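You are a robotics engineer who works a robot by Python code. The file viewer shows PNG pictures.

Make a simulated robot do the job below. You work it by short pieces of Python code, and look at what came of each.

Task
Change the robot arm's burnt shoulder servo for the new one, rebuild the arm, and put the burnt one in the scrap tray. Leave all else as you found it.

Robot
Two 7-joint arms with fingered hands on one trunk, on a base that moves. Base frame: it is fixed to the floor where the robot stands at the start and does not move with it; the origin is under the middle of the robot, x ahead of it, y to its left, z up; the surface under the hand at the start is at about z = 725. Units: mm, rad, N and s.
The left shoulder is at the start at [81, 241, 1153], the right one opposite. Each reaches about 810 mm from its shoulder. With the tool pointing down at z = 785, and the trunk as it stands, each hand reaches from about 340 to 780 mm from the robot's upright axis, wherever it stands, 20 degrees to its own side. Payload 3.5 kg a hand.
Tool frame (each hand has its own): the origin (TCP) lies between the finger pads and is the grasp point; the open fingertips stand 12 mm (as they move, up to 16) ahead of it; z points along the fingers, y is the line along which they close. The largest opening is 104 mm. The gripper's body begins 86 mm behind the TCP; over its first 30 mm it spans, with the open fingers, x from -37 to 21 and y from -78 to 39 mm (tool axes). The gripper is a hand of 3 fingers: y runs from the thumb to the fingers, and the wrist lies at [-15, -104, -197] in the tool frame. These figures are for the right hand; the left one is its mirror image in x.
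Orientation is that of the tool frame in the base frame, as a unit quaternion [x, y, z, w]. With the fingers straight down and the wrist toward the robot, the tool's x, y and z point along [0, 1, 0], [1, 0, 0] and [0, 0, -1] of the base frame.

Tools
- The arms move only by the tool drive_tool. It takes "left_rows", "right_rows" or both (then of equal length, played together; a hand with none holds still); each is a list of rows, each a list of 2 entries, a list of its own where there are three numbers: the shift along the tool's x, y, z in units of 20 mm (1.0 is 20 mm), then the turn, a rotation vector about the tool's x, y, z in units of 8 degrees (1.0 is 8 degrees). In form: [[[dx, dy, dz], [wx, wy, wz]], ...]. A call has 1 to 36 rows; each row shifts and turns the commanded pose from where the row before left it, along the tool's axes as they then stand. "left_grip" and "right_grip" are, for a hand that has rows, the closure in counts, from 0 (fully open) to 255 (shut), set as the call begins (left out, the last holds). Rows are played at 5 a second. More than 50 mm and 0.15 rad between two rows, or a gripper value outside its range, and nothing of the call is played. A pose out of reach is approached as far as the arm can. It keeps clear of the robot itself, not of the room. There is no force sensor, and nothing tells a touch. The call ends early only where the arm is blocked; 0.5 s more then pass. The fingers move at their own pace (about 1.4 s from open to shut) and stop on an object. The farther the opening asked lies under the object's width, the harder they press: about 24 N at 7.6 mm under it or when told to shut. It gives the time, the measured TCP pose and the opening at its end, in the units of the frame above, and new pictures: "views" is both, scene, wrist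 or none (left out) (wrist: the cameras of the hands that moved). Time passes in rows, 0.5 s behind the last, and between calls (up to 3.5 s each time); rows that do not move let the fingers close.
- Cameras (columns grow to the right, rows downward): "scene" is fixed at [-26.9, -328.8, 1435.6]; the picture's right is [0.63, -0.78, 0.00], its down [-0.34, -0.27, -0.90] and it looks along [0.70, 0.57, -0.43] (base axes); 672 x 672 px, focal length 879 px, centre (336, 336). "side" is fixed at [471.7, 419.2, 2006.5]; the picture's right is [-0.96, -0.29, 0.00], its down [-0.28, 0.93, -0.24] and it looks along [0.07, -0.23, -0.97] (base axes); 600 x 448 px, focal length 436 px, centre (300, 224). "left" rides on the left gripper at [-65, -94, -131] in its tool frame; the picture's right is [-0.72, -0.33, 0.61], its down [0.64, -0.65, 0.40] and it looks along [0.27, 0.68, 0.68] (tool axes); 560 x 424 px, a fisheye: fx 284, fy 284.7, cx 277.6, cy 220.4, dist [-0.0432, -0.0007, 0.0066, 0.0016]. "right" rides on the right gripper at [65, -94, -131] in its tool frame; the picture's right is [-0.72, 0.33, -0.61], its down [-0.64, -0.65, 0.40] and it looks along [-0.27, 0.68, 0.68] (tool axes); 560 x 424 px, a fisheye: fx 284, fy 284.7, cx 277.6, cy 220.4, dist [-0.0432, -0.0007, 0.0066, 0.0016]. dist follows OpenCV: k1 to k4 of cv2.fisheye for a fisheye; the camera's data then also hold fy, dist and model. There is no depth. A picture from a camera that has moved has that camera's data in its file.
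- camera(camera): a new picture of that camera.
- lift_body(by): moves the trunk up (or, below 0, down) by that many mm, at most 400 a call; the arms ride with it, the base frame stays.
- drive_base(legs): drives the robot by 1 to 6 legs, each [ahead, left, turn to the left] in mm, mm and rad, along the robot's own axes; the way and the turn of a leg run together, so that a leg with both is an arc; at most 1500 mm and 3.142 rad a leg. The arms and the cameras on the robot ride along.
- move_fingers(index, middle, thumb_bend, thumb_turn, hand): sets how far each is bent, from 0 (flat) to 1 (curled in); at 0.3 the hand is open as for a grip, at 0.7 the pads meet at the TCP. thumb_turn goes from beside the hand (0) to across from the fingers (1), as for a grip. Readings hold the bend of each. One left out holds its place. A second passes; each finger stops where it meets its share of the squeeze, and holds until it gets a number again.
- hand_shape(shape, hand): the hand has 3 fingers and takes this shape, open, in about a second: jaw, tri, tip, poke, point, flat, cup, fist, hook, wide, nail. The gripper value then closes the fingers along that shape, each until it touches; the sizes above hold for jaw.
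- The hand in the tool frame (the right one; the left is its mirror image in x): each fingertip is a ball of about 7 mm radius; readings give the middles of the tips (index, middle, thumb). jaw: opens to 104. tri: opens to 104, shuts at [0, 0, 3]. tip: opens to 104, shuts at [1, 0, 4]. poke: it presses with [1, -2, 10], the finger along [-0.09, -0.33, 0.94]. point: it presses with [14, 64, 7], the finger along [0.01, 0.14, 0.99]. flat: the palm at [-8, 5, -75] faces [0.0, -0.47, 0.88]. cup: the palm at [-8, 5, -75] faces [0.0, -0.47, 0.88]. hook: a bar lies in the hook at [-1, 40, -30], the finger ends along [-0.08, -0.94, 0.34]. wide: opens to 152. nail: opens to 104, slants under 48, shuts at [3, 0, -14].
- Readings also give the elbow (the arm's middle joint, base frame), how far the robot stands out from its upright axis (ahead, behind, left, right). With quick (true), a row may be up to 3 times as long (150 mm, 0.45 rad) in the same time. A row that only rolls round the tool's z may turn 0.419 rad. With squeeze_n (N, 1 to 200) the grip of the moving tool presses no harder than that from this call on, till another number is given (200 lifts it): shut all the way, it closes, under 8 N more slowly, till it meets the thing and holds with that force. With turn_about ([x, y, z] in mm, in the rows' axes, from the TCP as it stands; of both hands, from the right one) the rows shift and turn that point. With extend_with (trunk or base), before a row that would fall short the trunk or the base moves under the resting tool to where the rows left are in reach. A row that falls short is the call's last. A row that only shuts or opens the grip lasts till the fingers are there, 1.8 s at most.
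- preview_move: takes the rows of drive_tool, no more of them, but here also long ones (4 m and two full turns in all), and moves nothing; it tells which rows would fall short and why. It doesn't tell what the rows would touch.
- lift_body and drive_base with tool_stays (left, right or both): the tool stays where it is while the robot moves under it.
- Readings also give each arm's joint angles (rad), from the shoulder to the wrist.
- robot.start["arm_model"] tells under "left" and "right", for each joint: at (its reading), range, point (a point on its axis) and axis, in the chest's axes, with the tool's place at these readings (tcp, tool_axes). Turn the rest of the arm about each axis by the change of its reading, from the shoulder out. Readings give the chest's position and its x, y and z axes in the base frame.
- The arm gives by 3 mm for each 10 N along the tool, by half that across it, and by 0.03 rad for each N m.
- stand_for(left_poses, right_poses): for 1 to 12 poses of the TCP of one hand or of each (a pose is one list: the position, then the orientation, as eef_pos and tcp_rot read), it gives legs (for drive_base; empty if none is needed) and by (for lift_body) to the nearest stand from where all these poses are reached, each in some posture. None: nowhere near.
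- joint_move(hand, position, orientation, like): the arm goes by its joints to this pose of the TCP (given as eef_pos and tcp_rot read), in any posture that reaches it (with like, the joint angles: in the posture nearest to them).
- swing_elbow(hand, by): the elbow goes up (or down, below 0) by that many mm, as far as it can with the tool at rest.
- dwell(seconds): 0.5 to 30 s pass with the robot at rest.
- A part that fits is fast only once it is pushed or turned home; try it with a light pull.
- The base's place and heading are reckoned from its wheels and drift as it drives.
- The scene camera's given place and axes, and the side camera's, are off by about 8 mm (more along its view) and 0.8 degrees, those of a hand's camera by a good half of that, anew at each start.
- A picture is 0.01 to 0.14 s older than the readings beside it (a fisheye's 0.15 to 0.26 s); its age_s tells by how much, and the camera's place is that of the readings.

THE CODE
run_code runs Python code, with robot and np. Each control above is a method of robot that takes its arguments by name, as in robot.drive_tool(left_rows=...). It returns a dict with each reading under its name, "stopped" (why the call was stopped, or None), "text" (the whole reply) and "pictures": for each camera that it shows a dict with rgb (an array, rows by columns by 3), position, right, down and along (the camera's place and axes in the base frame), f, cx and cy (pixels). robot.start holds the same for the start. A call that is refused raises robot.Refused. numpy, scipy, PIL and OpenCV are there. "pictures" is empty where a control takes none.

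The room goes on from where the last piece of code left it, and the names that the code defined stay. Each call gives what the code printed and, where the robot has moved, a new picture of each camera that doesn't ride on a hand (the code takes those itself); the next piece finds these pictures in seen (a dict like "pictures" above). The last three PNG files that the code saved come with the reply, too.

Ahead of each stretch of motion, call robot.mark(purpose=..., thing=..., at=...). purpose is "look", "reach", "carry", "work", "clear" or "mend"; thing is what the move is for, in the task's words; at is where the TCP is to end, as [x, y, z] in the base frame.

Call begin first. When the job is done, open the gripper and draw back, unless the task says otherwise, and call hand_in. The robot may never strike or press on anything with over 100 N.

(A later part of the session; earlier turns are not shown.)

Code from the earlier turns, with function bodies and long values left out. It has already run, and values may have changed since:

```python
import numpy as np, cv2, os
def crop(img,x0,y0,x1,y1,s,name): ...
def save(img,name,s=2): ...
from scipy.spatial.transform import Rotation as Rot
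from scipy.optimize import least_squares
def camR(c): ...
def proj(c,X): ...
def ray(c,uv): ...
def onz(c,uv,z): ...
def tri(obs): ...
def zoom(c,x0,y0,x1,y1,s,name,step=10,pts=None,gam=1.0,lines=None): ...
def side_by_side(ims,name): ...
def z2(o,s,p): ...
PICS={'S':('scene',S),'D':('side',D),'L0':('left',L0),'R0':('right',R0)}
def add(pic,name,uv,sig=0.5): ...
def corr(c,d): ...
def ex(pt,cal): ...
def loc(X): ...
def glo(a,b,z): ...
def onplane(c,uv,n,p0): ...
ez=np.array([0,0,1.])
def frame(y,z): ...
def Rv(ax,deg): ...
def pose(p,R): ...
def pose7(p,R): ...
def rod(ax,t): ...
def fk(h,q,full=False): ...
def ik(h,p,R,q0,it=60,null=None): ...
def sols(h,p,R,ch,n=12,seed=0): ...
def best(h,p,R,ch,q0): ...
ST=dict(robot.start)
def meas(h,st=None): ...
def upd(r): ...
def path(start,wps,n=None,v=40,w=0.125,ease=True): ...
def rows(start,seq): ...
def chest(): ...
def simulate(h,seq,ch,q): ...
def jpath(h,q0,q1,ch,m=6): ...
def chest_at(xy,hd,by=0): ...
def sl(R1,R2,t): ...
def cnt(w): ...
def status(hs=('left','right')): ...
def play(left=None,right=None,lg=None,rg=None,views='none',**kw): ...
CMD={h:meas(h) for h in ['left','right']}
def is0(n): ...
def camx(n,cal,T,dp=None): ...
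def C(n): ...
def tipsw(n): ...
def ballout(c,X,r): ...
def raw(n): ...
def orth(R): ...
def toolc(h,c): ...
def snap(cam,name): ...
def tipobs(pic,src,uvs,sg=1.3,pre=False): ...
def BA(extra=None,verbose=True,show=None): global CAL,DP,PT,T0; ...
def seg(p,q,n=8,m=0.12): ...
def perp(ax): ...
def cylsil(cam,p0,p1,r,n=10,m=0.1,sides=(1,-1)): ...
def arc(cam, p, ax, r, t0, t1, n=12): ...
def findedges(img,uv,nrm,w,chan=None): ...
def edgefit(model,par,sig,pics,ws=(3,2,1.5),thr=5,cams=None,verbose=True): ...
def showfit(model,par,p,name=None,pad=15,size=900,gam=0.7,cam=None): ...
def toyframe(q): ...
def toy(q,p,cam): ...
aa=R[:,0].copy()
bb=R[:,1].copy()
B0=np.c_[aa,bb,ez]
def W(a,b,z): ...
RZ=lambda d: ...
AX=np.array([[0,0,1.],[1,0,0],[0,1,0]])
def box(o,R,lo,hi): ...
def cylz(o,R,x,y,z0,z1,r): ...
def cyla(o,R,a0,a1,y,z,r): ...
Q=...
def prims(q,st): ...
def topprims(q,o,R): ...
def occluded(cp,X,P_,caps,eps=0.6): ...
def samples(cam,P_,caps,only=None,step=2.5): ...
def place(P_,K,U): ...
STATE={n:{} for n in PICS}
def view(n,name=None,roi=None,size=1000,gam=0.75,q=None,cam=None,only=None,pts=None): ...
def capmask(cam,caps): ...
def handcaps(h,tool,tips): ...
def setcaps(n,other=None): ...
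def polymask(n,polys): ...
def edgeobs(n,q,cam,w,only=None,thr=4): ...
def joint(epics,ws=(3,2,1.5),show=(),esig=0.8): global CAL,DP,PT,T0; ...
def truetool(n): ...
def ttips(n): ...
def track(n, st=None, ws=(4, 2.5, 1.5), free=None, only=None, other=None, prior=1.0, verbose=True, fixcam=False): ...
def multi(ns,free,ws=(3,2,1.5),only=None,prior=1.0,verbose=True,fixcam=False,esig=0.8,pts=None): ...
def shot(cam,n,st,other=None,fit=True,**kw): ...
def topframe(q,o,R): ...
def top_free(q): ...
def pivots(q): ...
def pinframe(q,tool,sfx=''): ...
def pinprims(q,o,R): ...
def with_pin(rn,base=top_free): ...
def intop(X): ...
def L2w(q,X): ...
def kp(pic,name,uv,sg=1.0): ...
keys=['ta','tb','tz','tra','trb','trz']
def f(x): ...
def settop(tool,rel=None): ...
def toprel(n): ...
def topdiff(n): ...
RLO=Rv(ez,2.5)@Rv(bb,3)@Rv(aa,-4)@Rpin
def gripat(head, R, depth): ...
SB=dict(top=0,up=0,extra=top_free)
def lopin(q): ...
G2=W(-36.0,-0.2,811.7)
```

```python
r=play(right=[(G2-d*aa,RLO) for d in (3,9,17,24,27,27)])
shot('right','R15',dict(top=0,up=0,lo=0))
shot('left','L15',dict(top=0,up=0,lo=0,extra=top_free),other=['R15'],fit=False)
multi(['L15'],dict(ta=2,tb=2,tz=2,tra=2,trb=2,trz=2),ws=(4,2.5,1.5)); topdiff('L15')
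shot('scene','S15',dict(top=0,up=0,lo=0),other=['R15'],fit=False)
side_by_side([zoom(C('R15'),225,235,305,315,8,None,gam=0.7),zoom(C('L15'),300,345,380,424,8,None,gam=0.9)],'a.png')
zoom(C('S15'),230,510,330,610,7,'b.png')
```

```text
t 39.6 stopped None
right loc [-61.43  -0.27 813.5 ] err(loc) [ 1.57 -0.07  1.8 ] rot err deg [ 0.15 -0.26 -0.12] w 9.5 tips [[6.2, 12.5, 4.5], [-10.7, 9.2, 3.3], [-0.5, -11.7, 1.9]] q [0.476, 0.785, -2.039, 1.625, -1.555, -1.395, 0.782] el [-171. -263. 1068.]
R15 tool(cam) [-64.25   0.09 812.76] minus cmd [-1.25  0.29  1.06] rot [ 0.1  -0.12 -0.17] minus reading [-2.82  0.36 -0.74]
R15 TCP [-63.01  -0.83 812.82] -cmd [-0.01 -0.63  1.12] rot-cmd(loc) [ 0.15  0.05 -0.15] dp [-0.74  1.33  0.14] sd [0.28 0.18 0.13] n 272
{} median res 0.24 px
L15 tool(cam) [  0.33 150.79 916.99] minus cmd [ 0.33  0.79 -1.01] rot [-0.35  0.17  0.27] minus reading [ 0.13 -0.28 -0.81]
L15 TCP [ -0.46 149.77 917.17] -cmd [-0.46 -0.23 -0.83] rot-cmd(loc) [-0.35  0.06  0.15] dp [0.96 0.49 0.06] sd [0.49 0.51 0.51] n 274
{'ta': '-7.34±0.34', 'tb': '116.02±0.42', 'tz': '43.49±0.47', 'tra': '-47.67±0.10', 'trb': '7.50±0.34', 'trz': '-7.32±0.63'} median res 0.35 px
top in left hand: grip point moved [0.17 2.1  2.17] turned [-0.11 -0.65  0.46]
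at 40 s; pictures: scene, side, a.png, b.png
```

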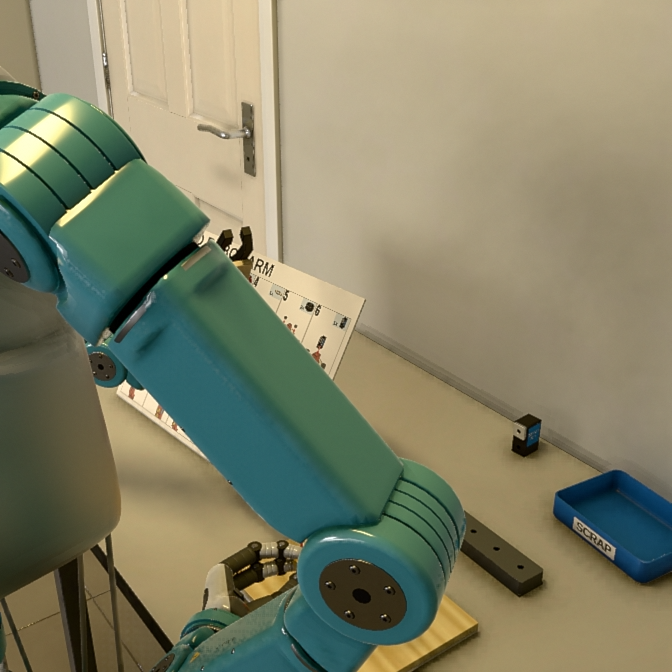

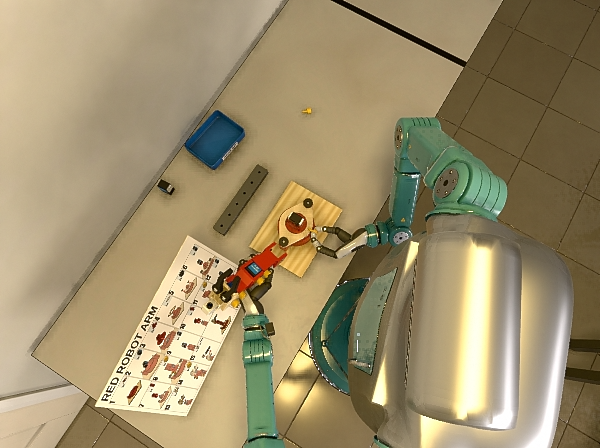

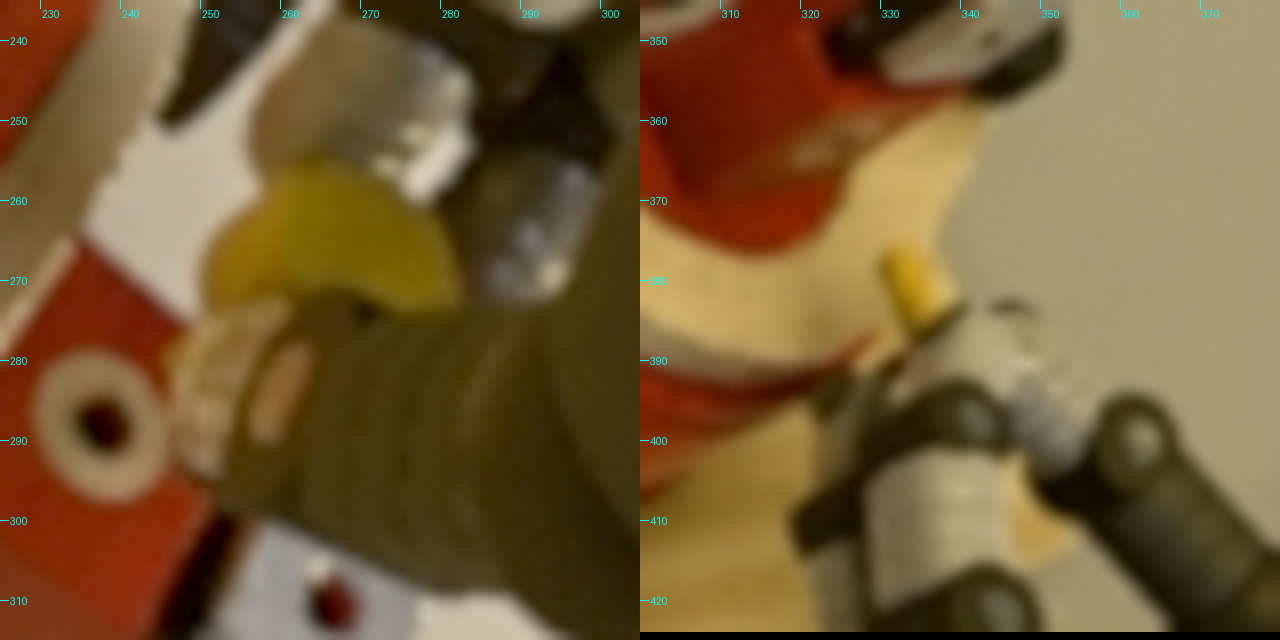

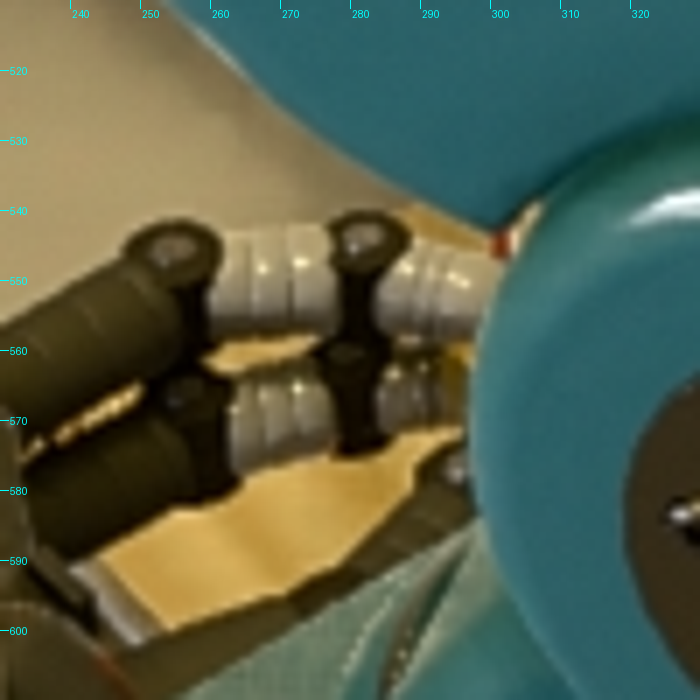

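```python
def circ(o,R,z,r,n=90): t=np.linspace(0,2*np.pi,n)[:,None]; return o+R[:,2]*z+r*(np.cos(t)*R[:,0]+np.sin(t)*R[:,1])
def dpoly(uv,L):
    a=L[:-1];b=L[1:]; t=np.clip(((uv-a)*(b-a)).sum(1)/(((b-a)**2).sum(1)+1e-12),0,1); d=np.linalg.norm(a+t[:,None]*(b-a)-uv,axis=1); return d.min()
HL,PLN,PRD,HR=11.7,15.5,2.6,8.9
def pincurves(cam,o,R):
    z=R[:,2]; tipc=o+z*(HL+PLN-2.2)
    return dict(face=[proj(cam,circ(o,R,0.3,HR-0.3))],inner=[proj(cam,circ(o,R,HL-0.2,HR-0.1))],side=[proj(cam,s) for s in cylsil(cam,o,o+z*HL,HR,4,-0.3)],
        shaft=[proj(cam,s) for s in cylsil(cam,o+z*HL,tipc,PRD,4,0)],axis=[proj(cam,[o,o+z*(HL+PLN+5)])],tip=[ballout(cam,tipc,PRD)])
def pinpose(x,tool):
    p,R=tool; Rp=R@Rot.from_rotvec(np.radians([x[3],x[4],0])).as_matrix(); return p+R@x[:3]-Rp[:,2]*HL/2,Rp
def fitpin(obs,x0,sg=(1.5,1.5,1.5,8,8),verbose=True):
    # obs: (picture, tool pose, kind, uv, sigma); x = head centre in the tool frame and two tilts
    x0=np.array(x0,float); cams={o[0]:C(o[0]) for o in obs}
    def f(x):
        r=list((x-x0)/np.array(sg)); cv={}
        for n,tool,kind,uv,s in obs:
            o,R=pinpose(x,tool); uv=np.array(uv,float)
            if kind=='end': r+=list((proj(cams[n],o+R[:,2]*(HL+PLN))[0]-uv)/s)
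            elif kind=='facec': r+=list((proj(cams[n],o)[0]-uv)/s)
            elif kind=='headc': r+=list((proj(cams[n],o+R[:,2]*HL/2)[0]-uv)/s)
            else:
                if n not in cv: cv[n]=pincurves(cams[n],o,R)
                r.append(min(dpoly(uv,L) for L in cv[n][kind])/s)
        return np.array(r)
    s=least_squares(f,x0,diff_step=None,x_scale=sg,loss='soft_l1',f_scale=2); cov=np.linalg.pinv(s.jac.T@s.jac); x=s.x
    tp=lambda x:(lambda o,R:o+R[:,2]*(HL+PLN))(*pinpose(x,(np.zeros(3),np.eye(3)))); J=np.array([(tp(x+1e-3*e)-tp(x))/1e-3 for e in np.eye(5)]).T
    if verbose: print('pin',x,'sd',np.sqrt(np.diag(cov)),'tip in tool',tp(x),'sd',np.sqrt(np.diag(J@cov@J.T)),'res',s.fun[5:].round(1))
    return x
def showpin(n,tool,x,size=640,half=40,gam=0.75,extra=None):
    cam=C(n); o,R=pinpose(x,tool); cv=pincurves(cam,o,R); c=proj(cam,o+R[:,2]*14)[0]
    return zoom(cam,c[0]-half,c[1]-half,c[0]+half,c[1]+half,size/2/half,None,gam=gam,lines=[L for k in('face','inner','side','shaft','tip') for L in cv[k]]+(extra or []))
def ob(n,tool,o,s,d,sg=0.6,dx=0): return [(n,tool,k,z2(o,s,(p[0]-dx,p[1])),sg) for k,ps in d.items() for p in ps]
T15=truetool('R15')
OB15=ob('R15',T15,(225,235),8,dict(face=[(283,200),(285,250),(318,158),(370,172),(420,205),(450,250),(462,300)],inner=[(200,275),(208,240),(228,214)],side=[(255,192)],tip=[(162,352)]))+ob('L15',T15,(300,345),8,dict(end=[(897,245)],axis=[(926,315)]),dx=640)
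XP=fitpin(OB15,[-1,0.5,3,0,-8])
side_by_side([showpin('R15',T15,XP),showpin('L15',T15,XP)],'a.png')
def creep(n0,n1):
    g0,g1=[cv2.cvtColor(PICS[n][1]['rgb'],cv2.COLOR_RGB2GRAY) for n in(n0,n1)]; out=[]
    for (x,y,h) in [(183,93,36),(277,235,30),(302,344,12)]:
        t=g0[y-h:y+h,x-h:x+h]; m=cv2.matchTemplate(g1[y-h-20:y+h+20,x-h-20:x+h+20],t,cv2.TM_CCOEFF_NORMED); j,i=np.unravel_index(m.argmax(),m.shape)
        sub=lambda a,b,c:0.5*(a-c)/(a-2*b+c)
        out.append((round(float(i-20+(sub(*m[j,i-1:i+2]) if 0<i<40 else 0)),1),round(float(j-20+(sub(*m[j-1:j+2,i]) if 0<j<40 else 0)),1),round(float(m.max()),2)))
    print('upper arm in the left picture, shift',n0,'->',n1,out)
for n in ['L10','L12','L13','L15']: creep('L11',n)
```

```text
pin [-0.4   1.39  3.29  8.68 -1.7 ] sd [0.31 0.56 0.66 2.09 1.11] tip in tool [-1.03 -1.83 24.39] sd [0.53 0.79 0.63] res [ 0.2  0.1  0.4  1.5  0.3  0.6  1.5  0.8  0.2  1.2  1.1  1.2 -0.6  1.4  1.2]
upper arm in the left picture, shift L11 -> L10 [(7.7, 2.1, 0.97), (2.1, 2.5, 0.95), (-3.0, 1.9, 0.72)]
upper arm in the left picture, shift L11 -> L12 [(-8.4, 3.7, 0.97), (-4.1, 1.9, 0.98), (0.4, -0.3, 0.96)]
upper arm in the left picture, shift L11 -> L13 [(-8.4, 3.7, 0.97), (-4.1, 1.9, 0.98), (1.0, -0.5, 0.96)]
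upper arm in the left picture, shift L11 -> L15 [(-17.7, 9.2, 0.9), (-10.8, 4.4, 0.92), (-0.4, -0.3, 0.97)]
at 40 s; pictures: a.png
```

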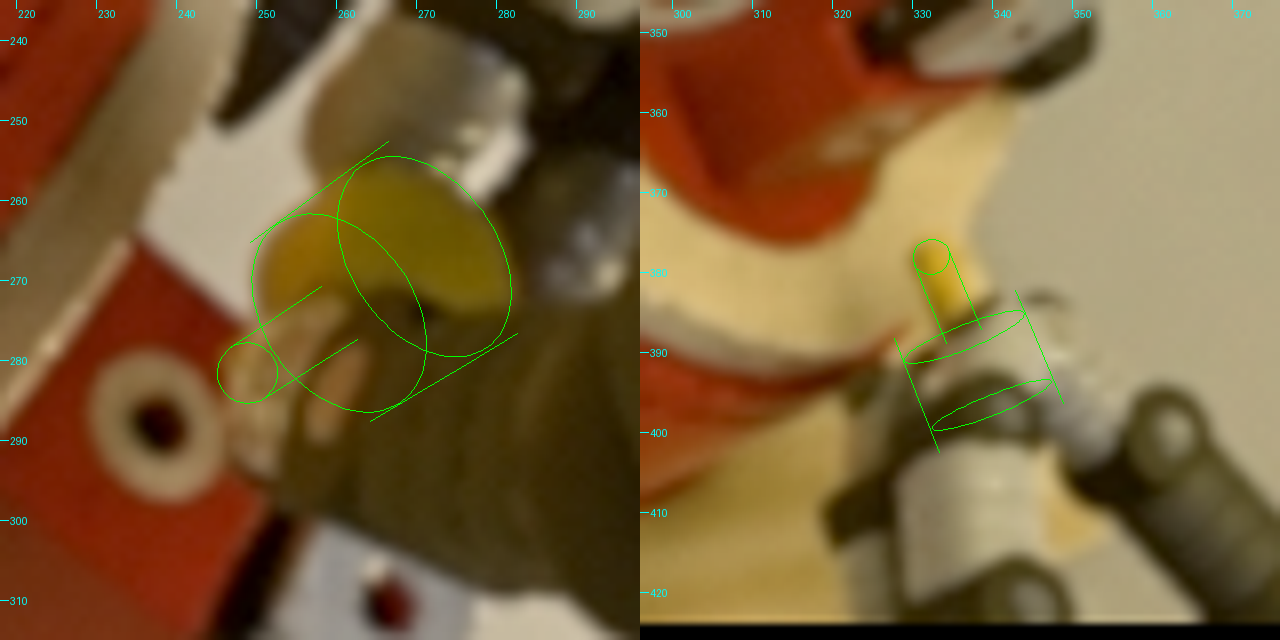

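```python
def fittop(n,st=None):
    # fit the held upper arm in a left picture, started from template matches
    pass
side_by_side([zoom(C('L10'),60,0,360,380,2.6,None,step=20,gam=0.7),zoom(C('L15'),60,0,360,380,2.6,None,step=20,gam=0.7)],'a.png')
shot('side','D15',SB,fit=False)
side_by_side([zoom(C('D15'),190,230,300,350,7,None,gam=0.8),zoom(C('S15'),180,200,300,320,6,None)],'b.png')
print(ST['left_fingertips'],ST['left_bend'])
```

```text
[[-4.2, 17.5, 2.9], [10.3, 19.8, 3.5], [-1.9, -12.8, -0.9]] [0.62, 0.6, 0.59, 1.0]
at 40 s; pictures: a.png, b.png
```

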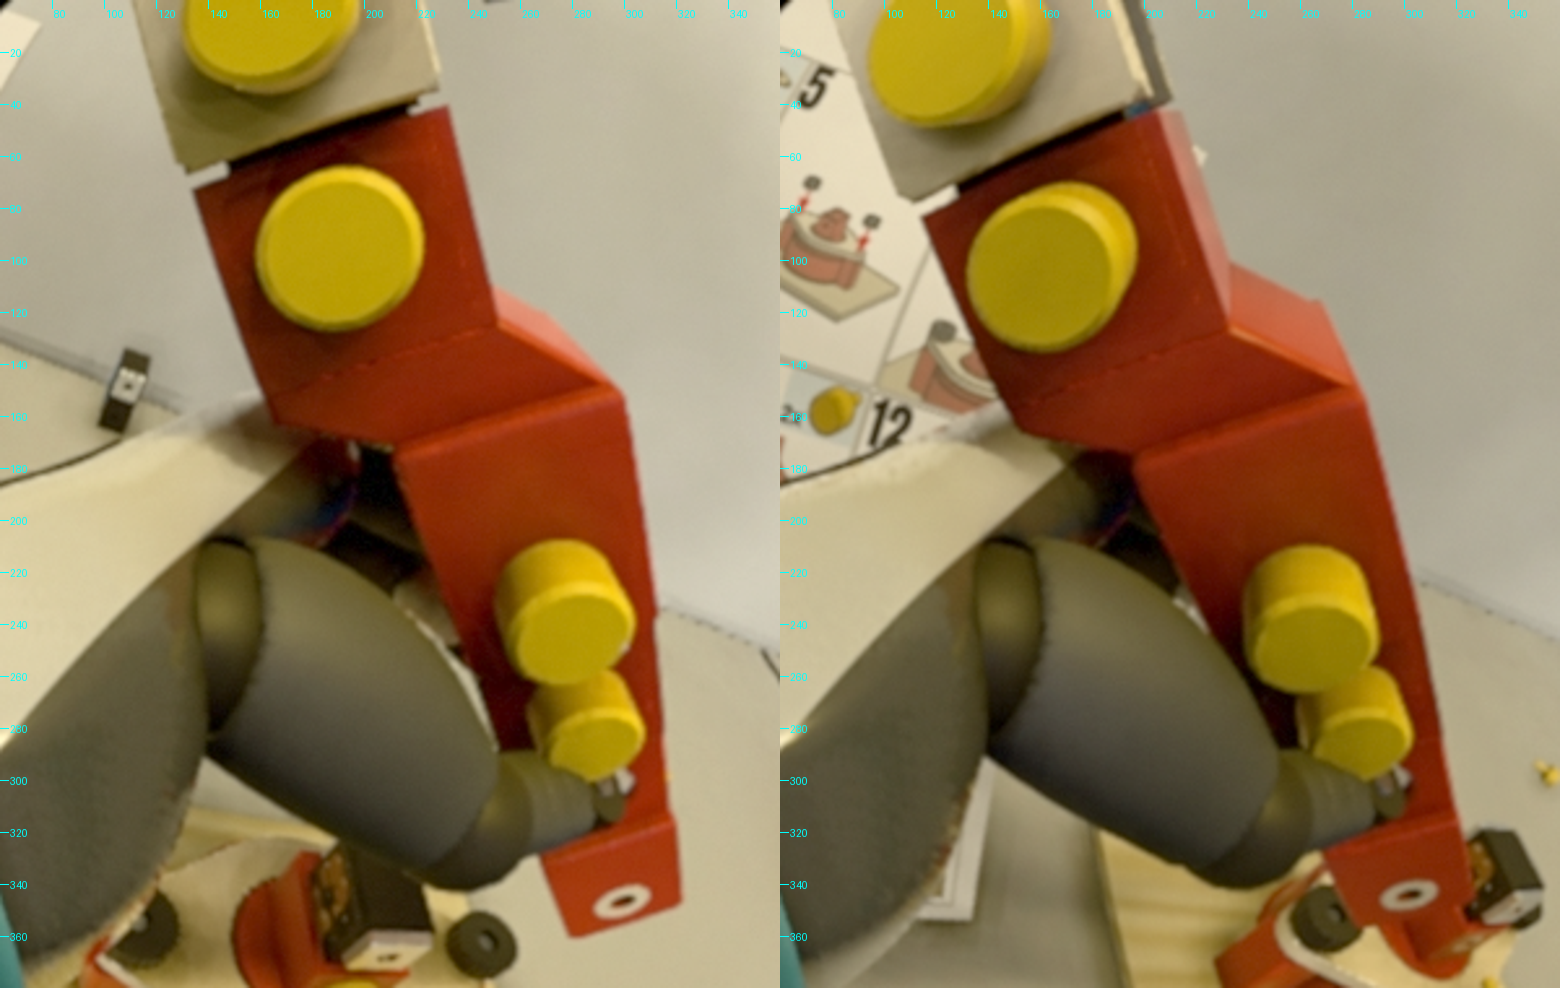

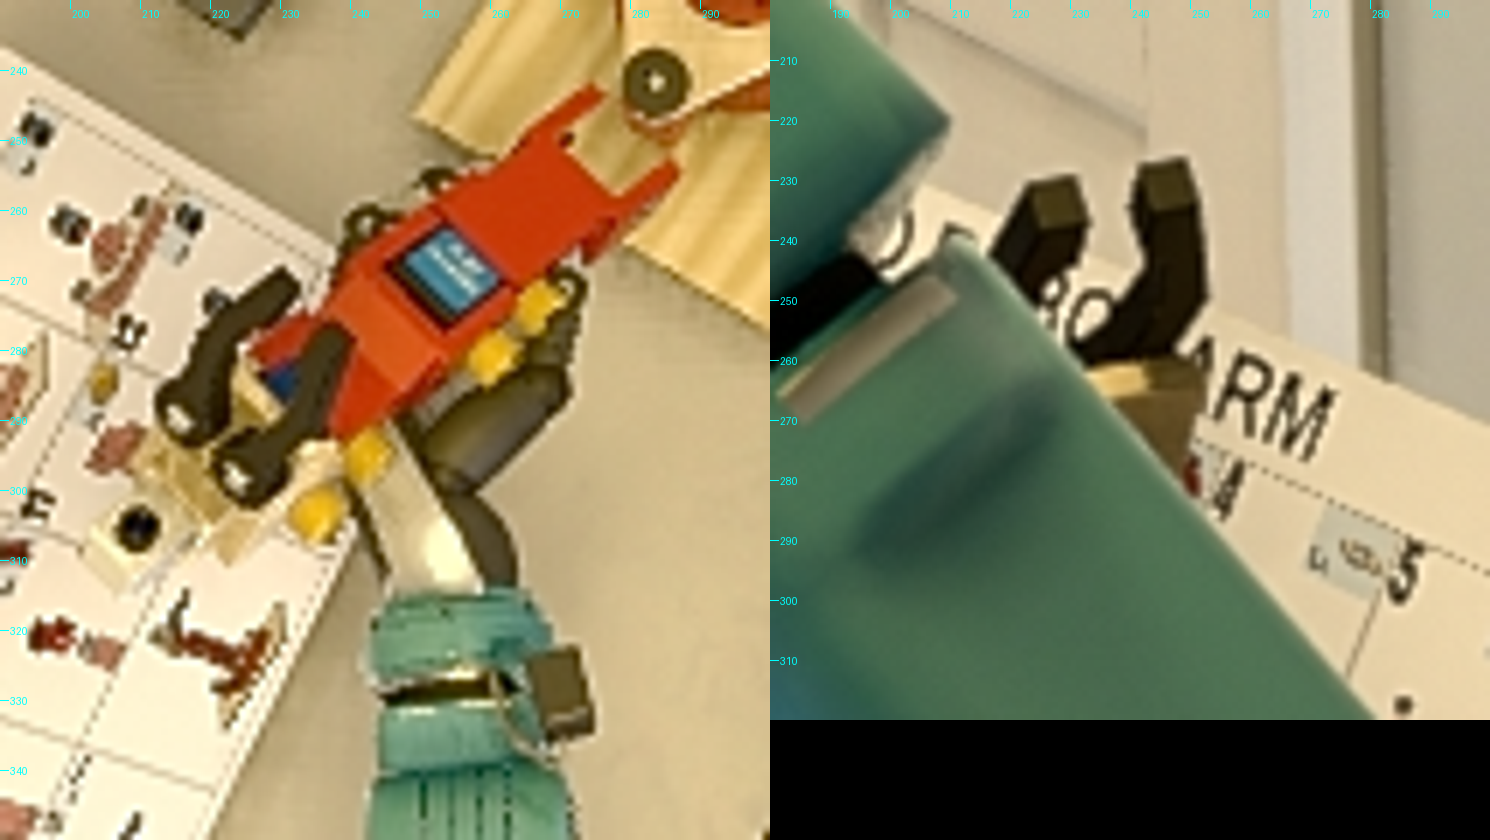

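```python
def fitkp(n,uvs,others=(),st=None):
    pts=[kp(n,k,uv,1.0) for k,uv in uvs.items()]+list(others)
    def f(x):
        q=dict(Q); q.update(zip(keys,x)); return np.concatenate([(proj(C(p),fn(q))[0]-uv)/sg for p,fn,uv,sg in pts])
    s=least_squares(f,[Q[k] for k in keys]); Q.update(zip(keys,s.x)); print('kp res',s.fun.round(1))
keys=['ta','tb','tz','tra','trb','trz']
fitkp('L15',dict(ring=(301.8,344),elo=(281,284),eup=(262.5,246),wlo=(159.5,106)),[kp('D15','pn',(223.5,297.3)),kp('D15','pf',(215,289))])
multi(['L15'],dict(ta=2,tb=2,tz=2,tra=2,trb=2,trz=2),ws=(4,2.5,1.5)); topdiff('L15')
PICS['L15'][1]['tips']=ST['left_fingertips']
print('tips in top',[intop(x) for x in ttips('L15')])
o,R=topframe(Q,W(Q['a0'],Q['b0'],0),B0@RZ(Q['yaw'])); print('top axes\n',B0.T@R)
pL,RL=truetool('L15')
for z,b in [(927,16),(971,16),(985,30),(1014,30)]:
    print(z,b,[RL.T@(o+R@np.array([a,b,z])-pL) for a in(-22,22)])
view('L15','a.png',roi=(60,0,400,424),size=1100)
```

```text
kp res [ 0.9 -2.1 -1.4  2.7  0.4 -0.3  0.1 -0.5 -0.5 -0.7 -0.6 -0.6]
L15 TCP [ -0.35 149.58 916.88] -cmd [-0.35 -0.42 -1.12] rot-cmd(loc) [-0.35  0.07  0.15] dp [0.87 0.65 0.37] sd [0.49 0.5  0.51] n 423
{'ta': '-7.62±0.31', 'tb': '116.20±0.38', 'tz': '48.89±0.43', 'tra': '-51.39±0.10', 'trb': '3.78±0.21', 'trz': '-12.14±0.32'} median res 0.37 px
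top in left hand: grip point moved [-3.33  0.86 -0.54] turned [ 1.69 -4.94  5.67]
tips in top [array([ 19.04,  -0.83, 886.77]), array([ 20.42,  11.88, 879.53]), array([-11.48,  -1.83, 884.5 ])]
top axes
 [[ 0.98  0.16  0.14]
 [-0.21  0.6   0.77]
 [ 0.03 -0.78  0.62]]
927 16 [array([ -6.32, -14.06, -47.95]), array([ -9.3 ,  28.92, -38.99])]
971 16 [array([-27.71,  -7.63, -85.86]), array([-30.7 ,  35.34, -76.89])]
985 30 [array([ -22.33,   -3.38, -104.43]), array([-25.31,  39.59, -95.47])]
1014 30 [array([ -36.43,    0.85, -129.42]), array([ -39.41,   43.82, -120.45])]
at 40 s; pictures: a.png
```

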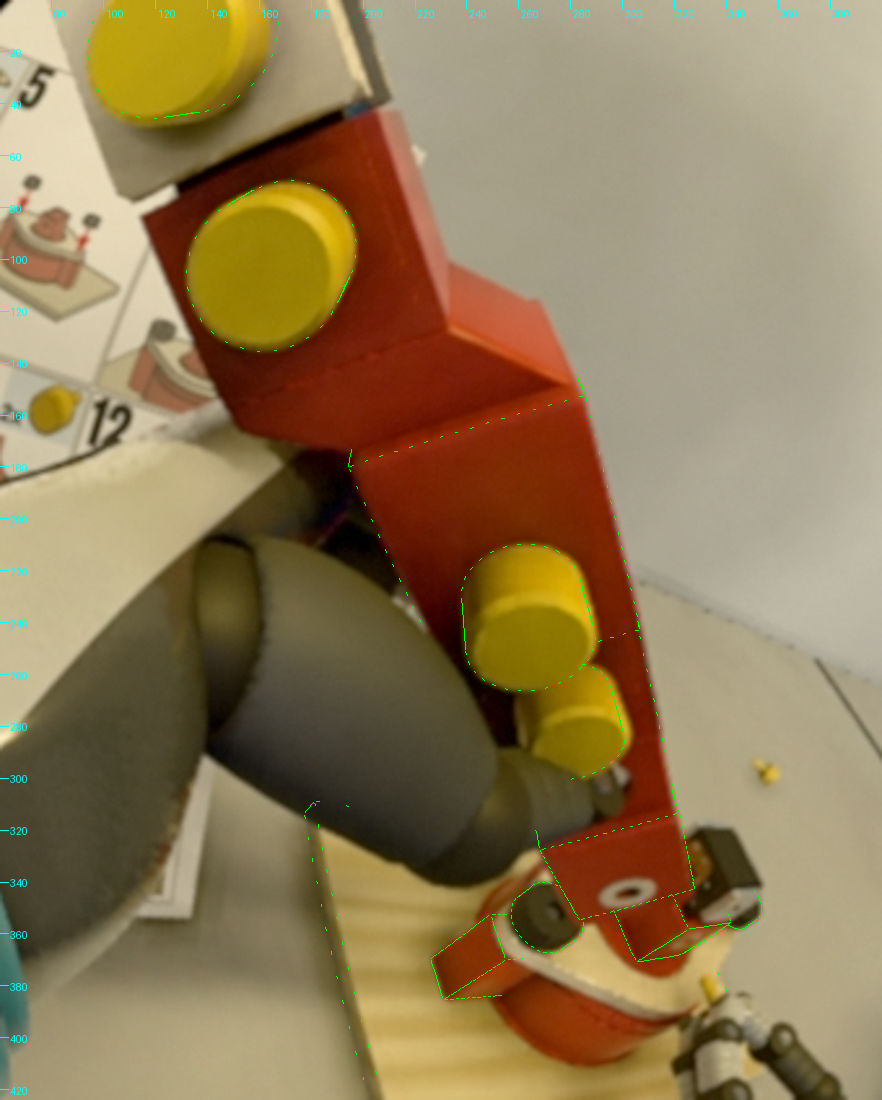

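```python
TOPINL=toprel('L15')
def pintool(x):
    o,R=pinpose(x,(np.zeros(3),np.eye(3))); return o+R[:,2]*(HL+PLN),R
def tool_for_tip(x,tip,Rp):
    t,R=pintool(x); Rt=Rp@R.T; return tip-Rt@t,Rt
RDOWN=Rv(ez,-65)@frame(bb,-ez)
XPm=XP.copy(); XPm[3]=6.5
H5=PT['h5'].copy(); H5[2]=Q['rz']+0.5
hov=tool_for_tip(XPm,H5+10*ez,RDOWN); print(loc(hov[0]))
R_=CMD['right'][1]
sR=path(CMD['right'],[(W(-58,-8,865),sl(R_,hov[1],0.2)),(W(30,-32,897),sl(R_,hov[1],0.58)),(hov[0]+W(-22,0,45)-W(0,0,0),sl(R_,hov[1],0.92)),hov],v=34,w=0.12)
simulate('right',sR,chest(),ST['right_joint angles'])
pv=robot.preview_move(right_rows=rows(CMD['right'],sR))['text']; print(pv)
```

```text
[186.45 -49.19 781.25]
0 [-63.  -1. 817.] [ 0.41  0.82 -1.92  1.66 -1.59 -1.33  0.78] e0 el [-184. -273. 1068.] wr [-255. -110.  852.]
1 [-62.  -2. 832.] [ 0.34  0.88 -1.82  1.77 -1.58 -1.27  0.78] e0 el [-194. -288. 1076.] wr [-256. -105.  874.]
2 [-61.  -4. 850.] [ 0.29  0.94 -1.72  1.9  -1.53 -1.22  0.78] e0 el [-203. -303. 1087.] wr [-256.  -99.  903.]
3 [-58.  -7. 864.] [ 0.23  0.98 -1.63  2.01 -1.46 -1.19  0.79] e0 el [-210. -313. 1095.] wr [-255.  -95.  926.]
4 [-54. -11. 872.] [ 0.19  1.02 -1.55  2.09 -1.38 -1.16  0.82] e0 el [-215. -321. 1102.] wr [-249.  -91.  946.]
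5 [-43. -15. 880.] [ 0.17  1.05 -1.47  2.16 -1.28 -1.12  0.84] e0 el [-216. -328. 1110.] wr [-236.  -89.  965.]
6 [-28. -19. 887.] [ 0.16  1.08 -1.38  2.22 -1.15 -1.09  0.87] e0 el [-214. -333. 1119.] wr [-218.  -88.  983.]
7 [-11. -23. 892.] [ 0.18  1.11 -1.3   2.25 -1.   -1.04  0.9 ] e0 el [-209. -337. 1127.] wr [-196.  -88. 1000.]
8 [  8. -27. 895.] [ 0.2   1.14 -1.23  2.27 -0.84 -1.    0.93] e0 el [-203. -340. 1135.] wr [-171.  -89. 1015.]
9 [ 27. -31. 897.] [ 0.24  1.15 -1.16  2.27 -0.67 -0.95  0.95] e0 el [-196. -341. 1142.] wr [-145.  -91. 1027.]
10 [ 48. -35. 894.] [ 0.28  1.16 -1.1   2.23 -0.5  -0.89  0.97] e0 el [-189. -340. 1146.] wr [-116.  -93. 1035.]
11 [ 75. -40. 886.] [ 0.34  1.14 -1.06  2.14 -0.33 -0.81  0.98] e0 el [-180. -335. 1145.] wr [ -81.  -98. 1036.]
12 [103. -44. 872.] [ 0.4   1.11 -1.04  2.02 -0.16 -0.72  0.96] e0 el [-169. -327. 1140.] wr [ -43. -102. 1031.]
13 [131. -47. 855.] [ 0.48  1.05 -1.04  1.86  0.02 -0.64  0.92] e0 el [-156. -315. 1133.] wr [  -5. -108. 1022.]
14 [155. -49. 836.] [ 0.55  1.   -1.07  1.7   0.2  -0.55  0.86] e0 el [-142. -301. 1127.] wr [  30. -113. 1010.]
15 [173. -49. 814.] [ 0.62  0.93 -1.11  1.53  0.37 -0.48  0.79] e0 el [-128. -284. 1120.] wr [  58. -117.  994.]
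16 [183. -49. 790.] [ 0.67  0.87 -1.16  1.37  0.5  -0.4   0.72] e0 el [-118. -267. 1112.] wr [  76. -120.  973.]
17 [186. -49. 781.] [ 0.68  0.84 -1.17  1.31  0.56 -0.38  0.69] e0 el [-115. -260. 1109.] wr [  81. -121.  965.]
every row is in reach
right fingertips at the last pose, as now bent (base frame): [[754.0, 44.0, 781.0], [753.0, 27.0, 780.0], [731.0, 34.0, 780.0]]
at 40 s; pictures: scene, side
```

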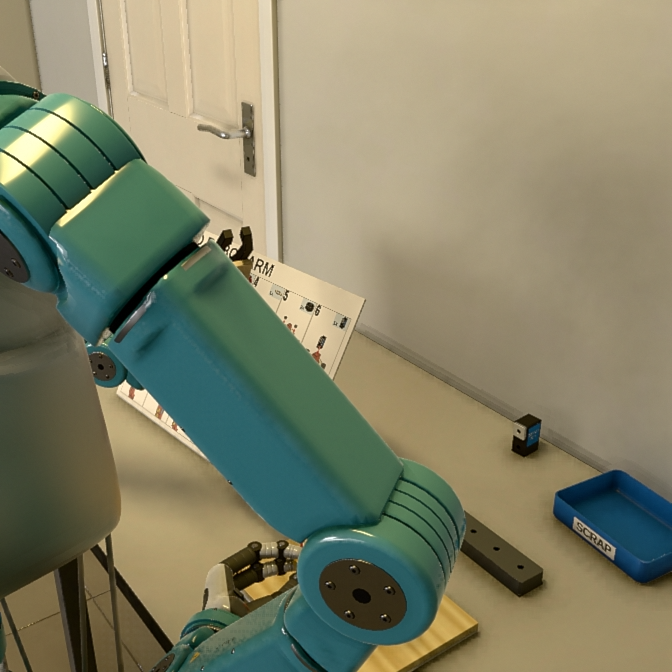

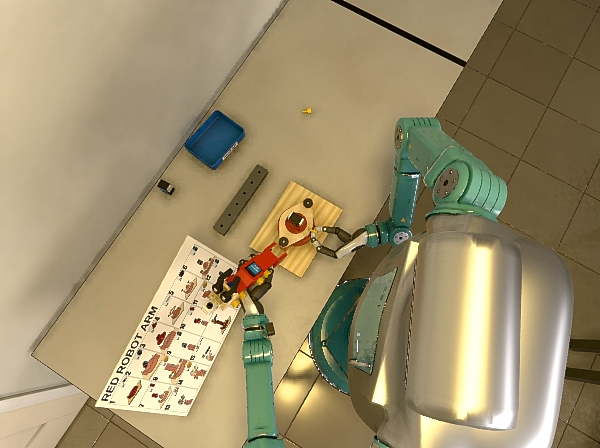

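```python
robot.mark(purpose="carry",thing="lower shoulder pin",at=list(map(float,hov[0]-22*ez)))
r=play(right=sR+[hov])
S0_=dict(top=0,up=0,lo=0)
shot('right','R16',S0_); shot('scene','S16',S0_,other=['R16'],fit=False); shot('left','L16',SB,fit=False); creep('L15','L16')
T16=truetool('R16')
hs=[PT['h%d'%i] for i in range(1,7)]
view('R16','a.png',roi=(0,0,560,424),size=1300,pts=proj(C('R16'),hs))
side_by_side([showpin('R16',T16,XP,size=700),showpin('S16',T16,XP,size=700,half=35)],'b.png')
print(ST['left_fingertips'])
```

```text
t 43.7 stopped None
right loc [186.1  -49.74 784.7 ] err(loc) [-0.35 -0.55  3.45] rot err deg [-0.01 -0.17 -0.01] w 7.0 tips [[6.2, 12.5, 4.1], [-11.2, 8.0, 4.1], [-0.6, -10.7, 2.9]] q [0.979, 0.878, -1.67, 1.321, 0.241, -0.295, 1.302] el [ -82. -257. 1151.]
R16 tool(cam) [186.76 -48.06 784.12] minus cmd [0.31 1.13 2.87] rot [ 0.13 -0.22 -0.11] minus reading [ 0.66  1.69 -0.58]
R16 TCP [184.66 -48.54 783.69] -cmd [-1.79  0.65  2.44] rot-cmd(loc) [-0.01 -0.12  0.12] dp [-0.94  1.21 -1.45] sd [0.32 0.41 0.2 ] n 181
{} median res 0.35 px
L16 tool(cam) [  0.42 150.81 917.08] minus cmd [ 0.42  0.81 -0.92] rot [-0.35  0.18  0.27] minus reading [ 0.13 -0.28 -0.72]
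upper arm in the left picture, shift L15 -> L16 [(-1.2, -0.4, 0.99), (0.1, -1.7, 0.98), (1.3, -0.3, 0.97)]
[[-4.2, 17.5, 2.9], [10.5, 20.2, 3.9], [-2.0, -14.6, -0.3]]
at 44 s; pictures: scene, side, a.png, b.png
```

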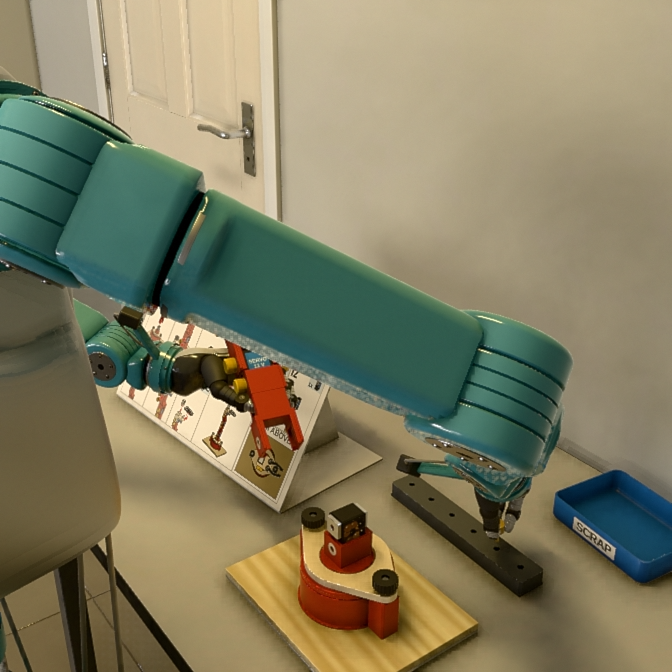

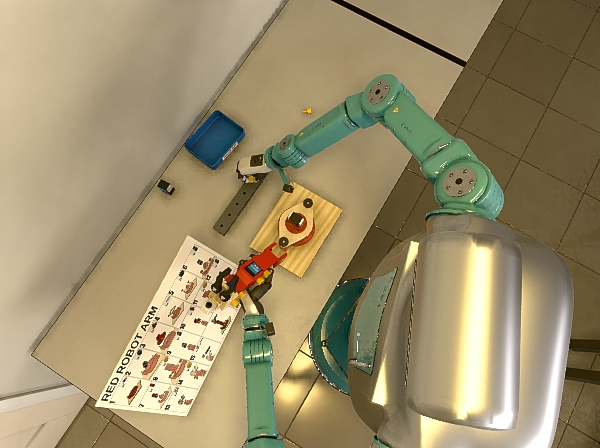

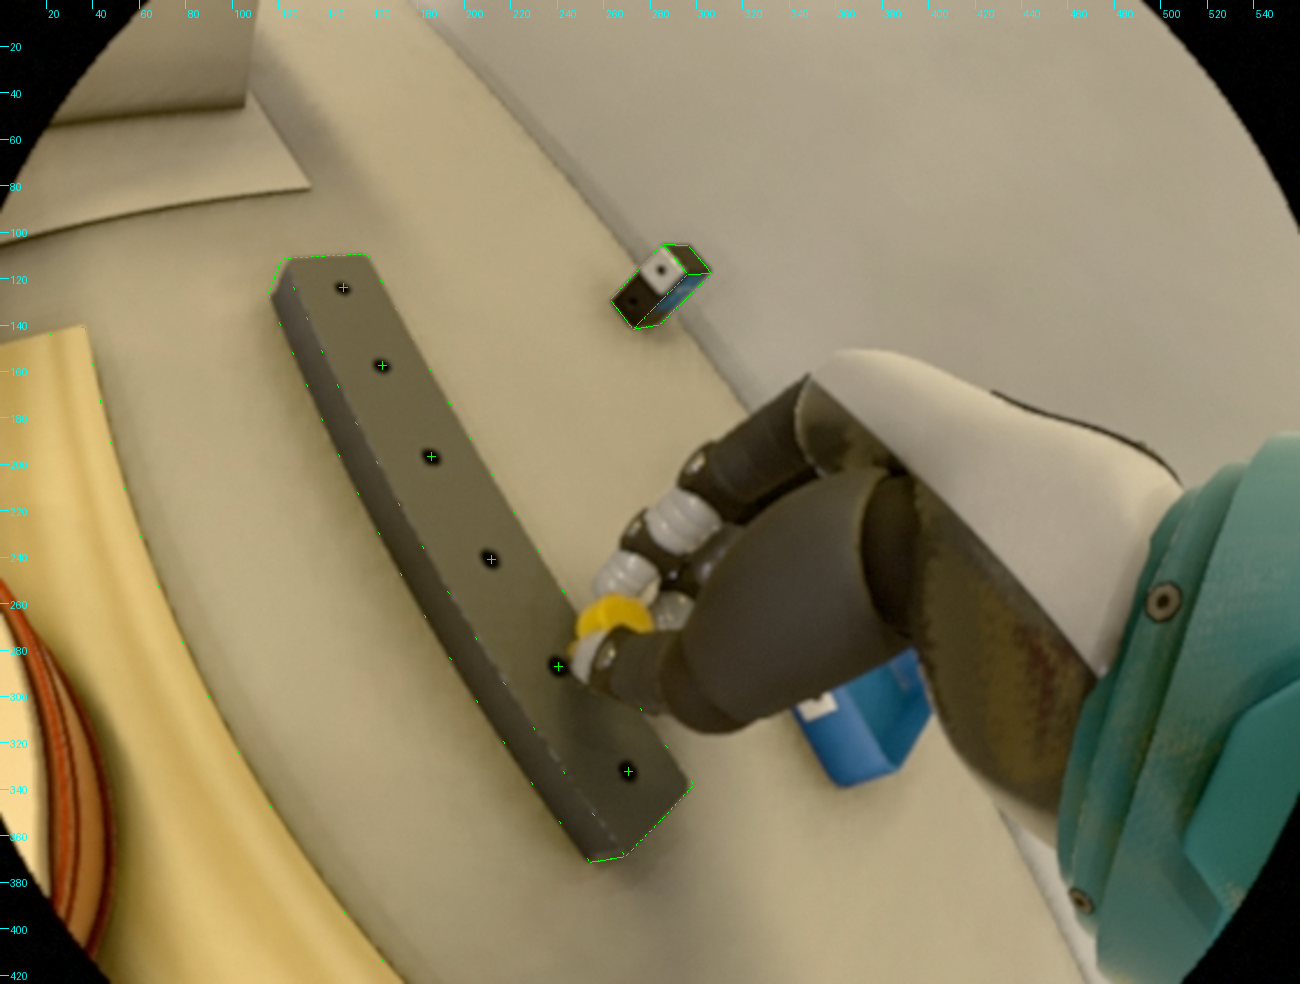

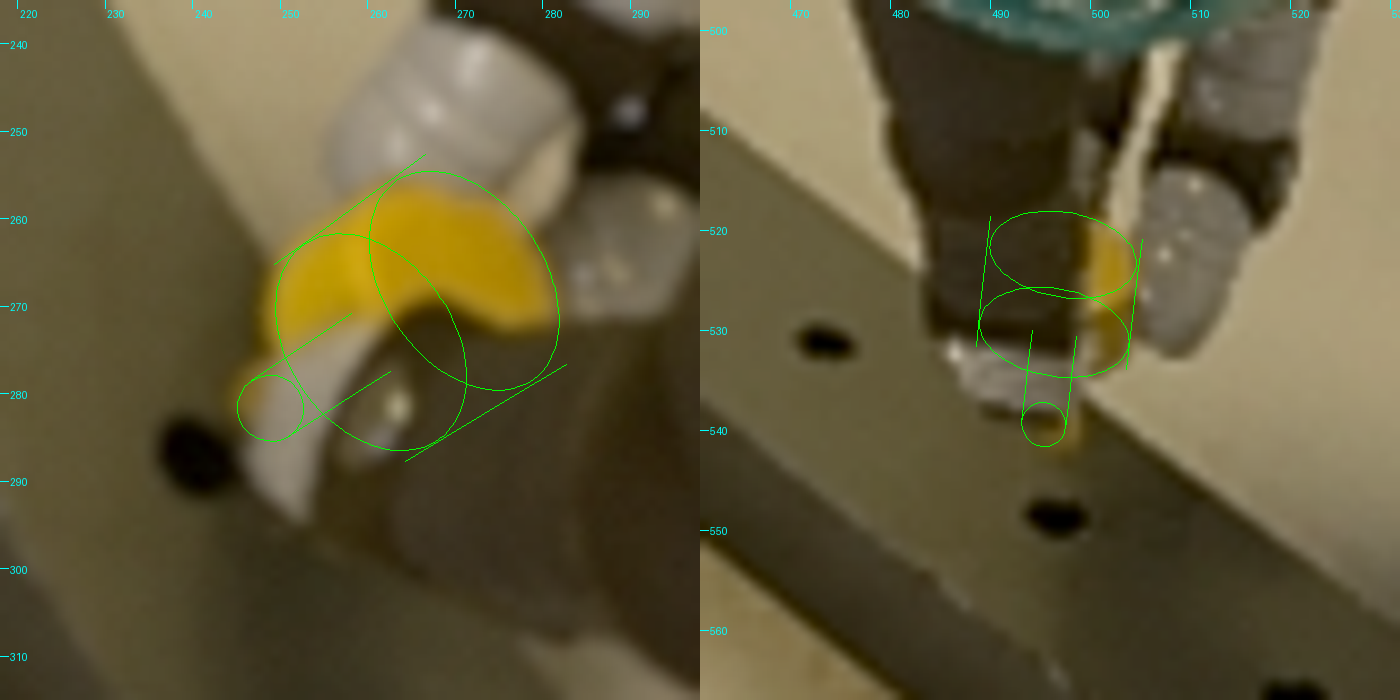

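```python
def blob(n,uv,r=6,dark=True):
    g=PICS[n][1]['rgb'].astype(float).mean(2); uv=np.array(uv,float)
    for it in range(3):
        x0,y0=int(uv[0]-r),int(uv[1]-r); p=g[y0:y0+2*r+1,x0:x0+2*r+1]; yy,xx=np.mgrid[y0:y0+2*r+1,x0:x0+2*r+1]+.5; d=np.hypot(xx-uv[0],yy-uv[1])
        bg=np.median(p[(d>r-1.5)&(d<r+.5)]); w=np.maximum((bg-p) if dark else (p-bg),0); w=np.maximum(w-0.35*w[d<r].max(),0)*(d<r)
        uv=np.array([(w*xx).sum(),(w*yy).sum()])/w.sum()
    return uv
for i in range(1,7):
    for n,r_ in(('R16',7),('S16',5)):
        uv=blob(n,proj(C(n),PT['h%d'%i])[0],r_); add(n,'h%d'%i,uv,0.3); print(n,i,(uv-proj(C(n),PT['h%d'%i])[0]).round(1),end='; ')
print()
polymask('S16',[[(0,0),(672,0),(672,330),(575,340),(540,500),(525,540),(478,530),(470,485),(395,475),(400,420),(310,400),(305,470),(240,460),(120,400),(125,560),(0,600)]])
STATE['R2']={};STATE['R3']={}
joint(['S','R1','R2','R3','L2','R16','S16','R15'],ws=(2,1.5),show=['h4','h5','h6'])
T16=truetool('R16'); print(loc(T16[0]))
side_by_side([zoom(C('R16'),230,245,290,305,11,None,gam=0.8),zoom(C('S16'),478,510,522,560,13,None,gam=0.5)],'a.png')
```

```text
R16 1 [-0.3  0.4]; S16 1 [0.1 0.4]; R16 2 [-0.1  0.6]; S16 2 [0.3 0.6]; R16 3 [-0.2  0.4]; S16 3 [0.3 0.6]; R16 4 [-0.6  0.1]; S16 4 [0.2 0.5]; R16 5 [0.3 0.4]; S16 5 [0.9 0.7]; R16 6 [-0.2  0.1]; S16 6 [0.5 0.5]; 
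scene [  6.06   0.96 -17.96] [-0.28  0.06 -0.18] sd [1.69 0.92 1.83]
side [ 1.28 -0.9   1.11] [ 0.05 -0.11  0.49] sd [3.13 2.98 2.5 ]
left [-0.14 -0.82  6.71] [-0.53  0.66  0.38] sd [0.5  0.56 0.77]
right [ 3.69  1.24 -4.2 ] [-0.24 -0.25 -0.04] sd [0.37 0.4  0.65]
T0 [0.22 1.02] 0.18149091567820275
tips [('R0', [0.2, -1.1]), ('R0', [0.7, -1.3]), ('R0', [1.4, -1.1]), ('L0', [0.7, 0.0]), ('L0', [0.2, -0.2]), ('L0', [-0.5, -0.1]), ('R1', [-0.5, -0.2]), ('R1', [-0.3, -0.6]), ('R1', [1.2, 2.0]), ('S1', [0.8, 0.1]), ('S1', [-0.3, 1.3]), ('S1', [-0.6, 0.6]), ('S', [0.1, 0.3]), ('S', [0.6, -0.3]), ('S', [-0.1, -0.1])]
DP {'L0': ([0.1, -0.1, -0.2], [0.04, 0.02, -0.0]), 'L1': ([-0.3, 0.3, 0.1], [-0.02, -0.06, -0.03]), 'L2': ([-0.0, -0.1, 0.3], [-0.11, 0.14, 0.09]), 'R0': ([-0.2, -0.5, 0.0], [-0.05, -0.01, -0.02]), 'R1': ([0.2, -0.9, 0.1], [0.06, 0.01, 0.03]), 'R15': ([-0.8, 0.8, 0.4], [0.02, -0.07, 0.11]), 'R16': ([-0.7, 1.0, -0.6], [-0.02, -0.05, -0.19]), 'R2': ([-0.6, 1.0, 0.6], [-0.1, -0.01, 0.07]), 'R3': ([0.9, 0.2, -1.0], [-0.04, 0.02, 0.02])}
{'a0': '0.6±0.5', 'b0': '1.2±0.5', 'yaw': '0.0±0.1', 'sa': '20.5±0.1', 'sb': '15.9±0.1', 'fa': '24.1±0.1', 'fb': '15.8±0.1', 'la': '19.7±0.1', 'zp': '796.6±0.4', 'zs': '828.2±0.3', 'zf': '829.2±0.3', 'zt': '871.2±0.3', 'zw': '863.1±0.4', 'wa': '16.1±0.1', 'zlo': '813.9±0.3', 'zup': '843.1±0.3', 'zel': '914.2±0.3', 'r': '8.9±0.0', 'hl': '11.4±0.1', 'ba': '-0.1±0.1', 'bb': '0.0±0.1', 'byaw': '-0.4±0.1', 'bha': '90.0±0.2', 'bhb': '120.1±0.2', 'zb': '739.0±0.4', 'bt': '12.1±0.1', 'hr': '47.0±3.0', 'zh': '787.6±0.4', 'nb': '66.2±0.1', 'nr': '13.6±0.1', 'nz0': '800.8±0.4', 'nz1': '810.8±0.4', 'pa': '10.3±0.1', 'pb': '77.9±0.1', 'ra': '189.9±0.6', 'rb': '10.3±0.6', 'ryaw': '-1.7±0.1', 'rha': '19.9±0.1', 'rhb': '119.4±0.3', 'rz': '746.5±0.4', 'wb':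 '14.1±0.1', 'zwl': '1000.1±0.4', 'zwu': '1029.1±0.4', 'de': '99.9±0.2', 'va': '401.2±0.9', 'vb': '97.5±0.8', 'vyaw': '4.0±0.7', 'vha': '16.0±0.3', 'vhb': '11.6±0.1', 'vh': '50.4±0.3'}
h4 [190.29  -8.92 746.11] [0.74 0.55 0.6 ]
h5 [189.64 -49.37 746.08] [0.72 0.56 0.58]
h6 [187.95 -89.25 746.18] [0.7  0.58 0.56]
[185.59 -48.61 783.46]
at 44 s; pictures: a.png
```

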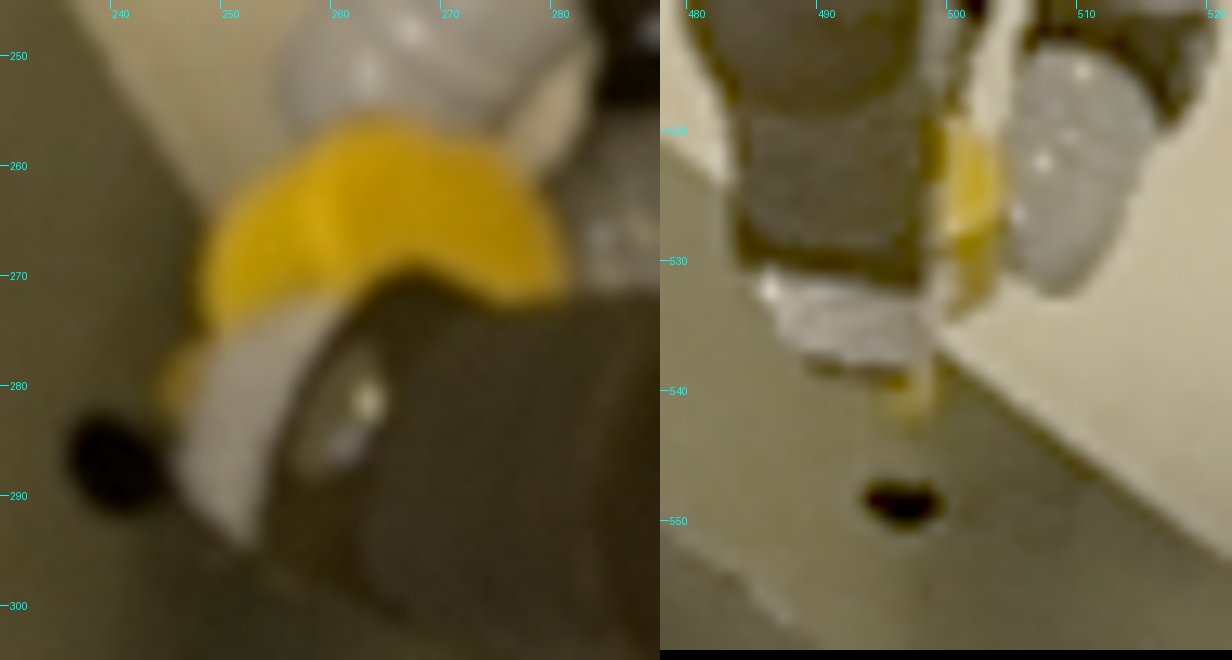

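```python
OB16=ob('R16',T16,(230,245),11,dict(face=[(315,200),(322,250),(345,130),(385,120),(420,125),(510,160),(545,210),(566,270)],inner=[(200,280),(208,230),(235,195)],side=[(275,168)],tip=[(158,390),(175,352)]))+ob('S16',T16,(478,510),13,dict(tip=[(908,422),(935,392),(880,398)],side=[(1000,200),(998,280)],inner=[(965,320)],face=[(965,122),(975,235)]),dx=660,sg=0.5)
XP=fitpin(OB16,[-1,0.5,4,3,-1],sg=(1.5,1.5,1.5,10,10))
side_by_side([showpin('R16',T16,XP,size=650,half=30),showpin('S16',T16,XP,size=650,half=25,gam=0.5)],'a.png')
def pintip(x,tool): o,R=pinpose(x,tool); return o+R[:,2]*(HL+PLN),R[:,2]
tp,ax=pintip(XP,T16); print('tip',loc(tp),'axis',B0.T@ax,'hole',loc(PT['h5']),loc(onz(C('R16'),blob('R16',proj(C('R16'),PT['h5'])[0],7),746.3)),loc(onz(C('S16'),blob('S16',proj(C('S16'),PT['h5'])[0],5),746.3)))
```

```text
pin [-0.44  1.26  4.61  3.01 -1.61] sd [0.21 0.47 0.52 1.56 0.87] tip in tool [-1.04  0.14 25.93] sd [0.37 0.65 0.52] res [0.  0.7 0.5 0.9 1.8 0.7 0.9 1.3 0.5 0.9 0.7 0.4 1.4 0.5 2.2 2.1 0.9 1.4 0.6 0.8 1.  0.9]
tip [188.55 -47.55 757.7 ] axis [ 0.06  0.03 -1.  ] hole [189.64 -49.37 746.08] [189.46 -49.37 746.3 ] [189.44 -49.63 746.3 ]
at 44 s; pictures: a.png
```

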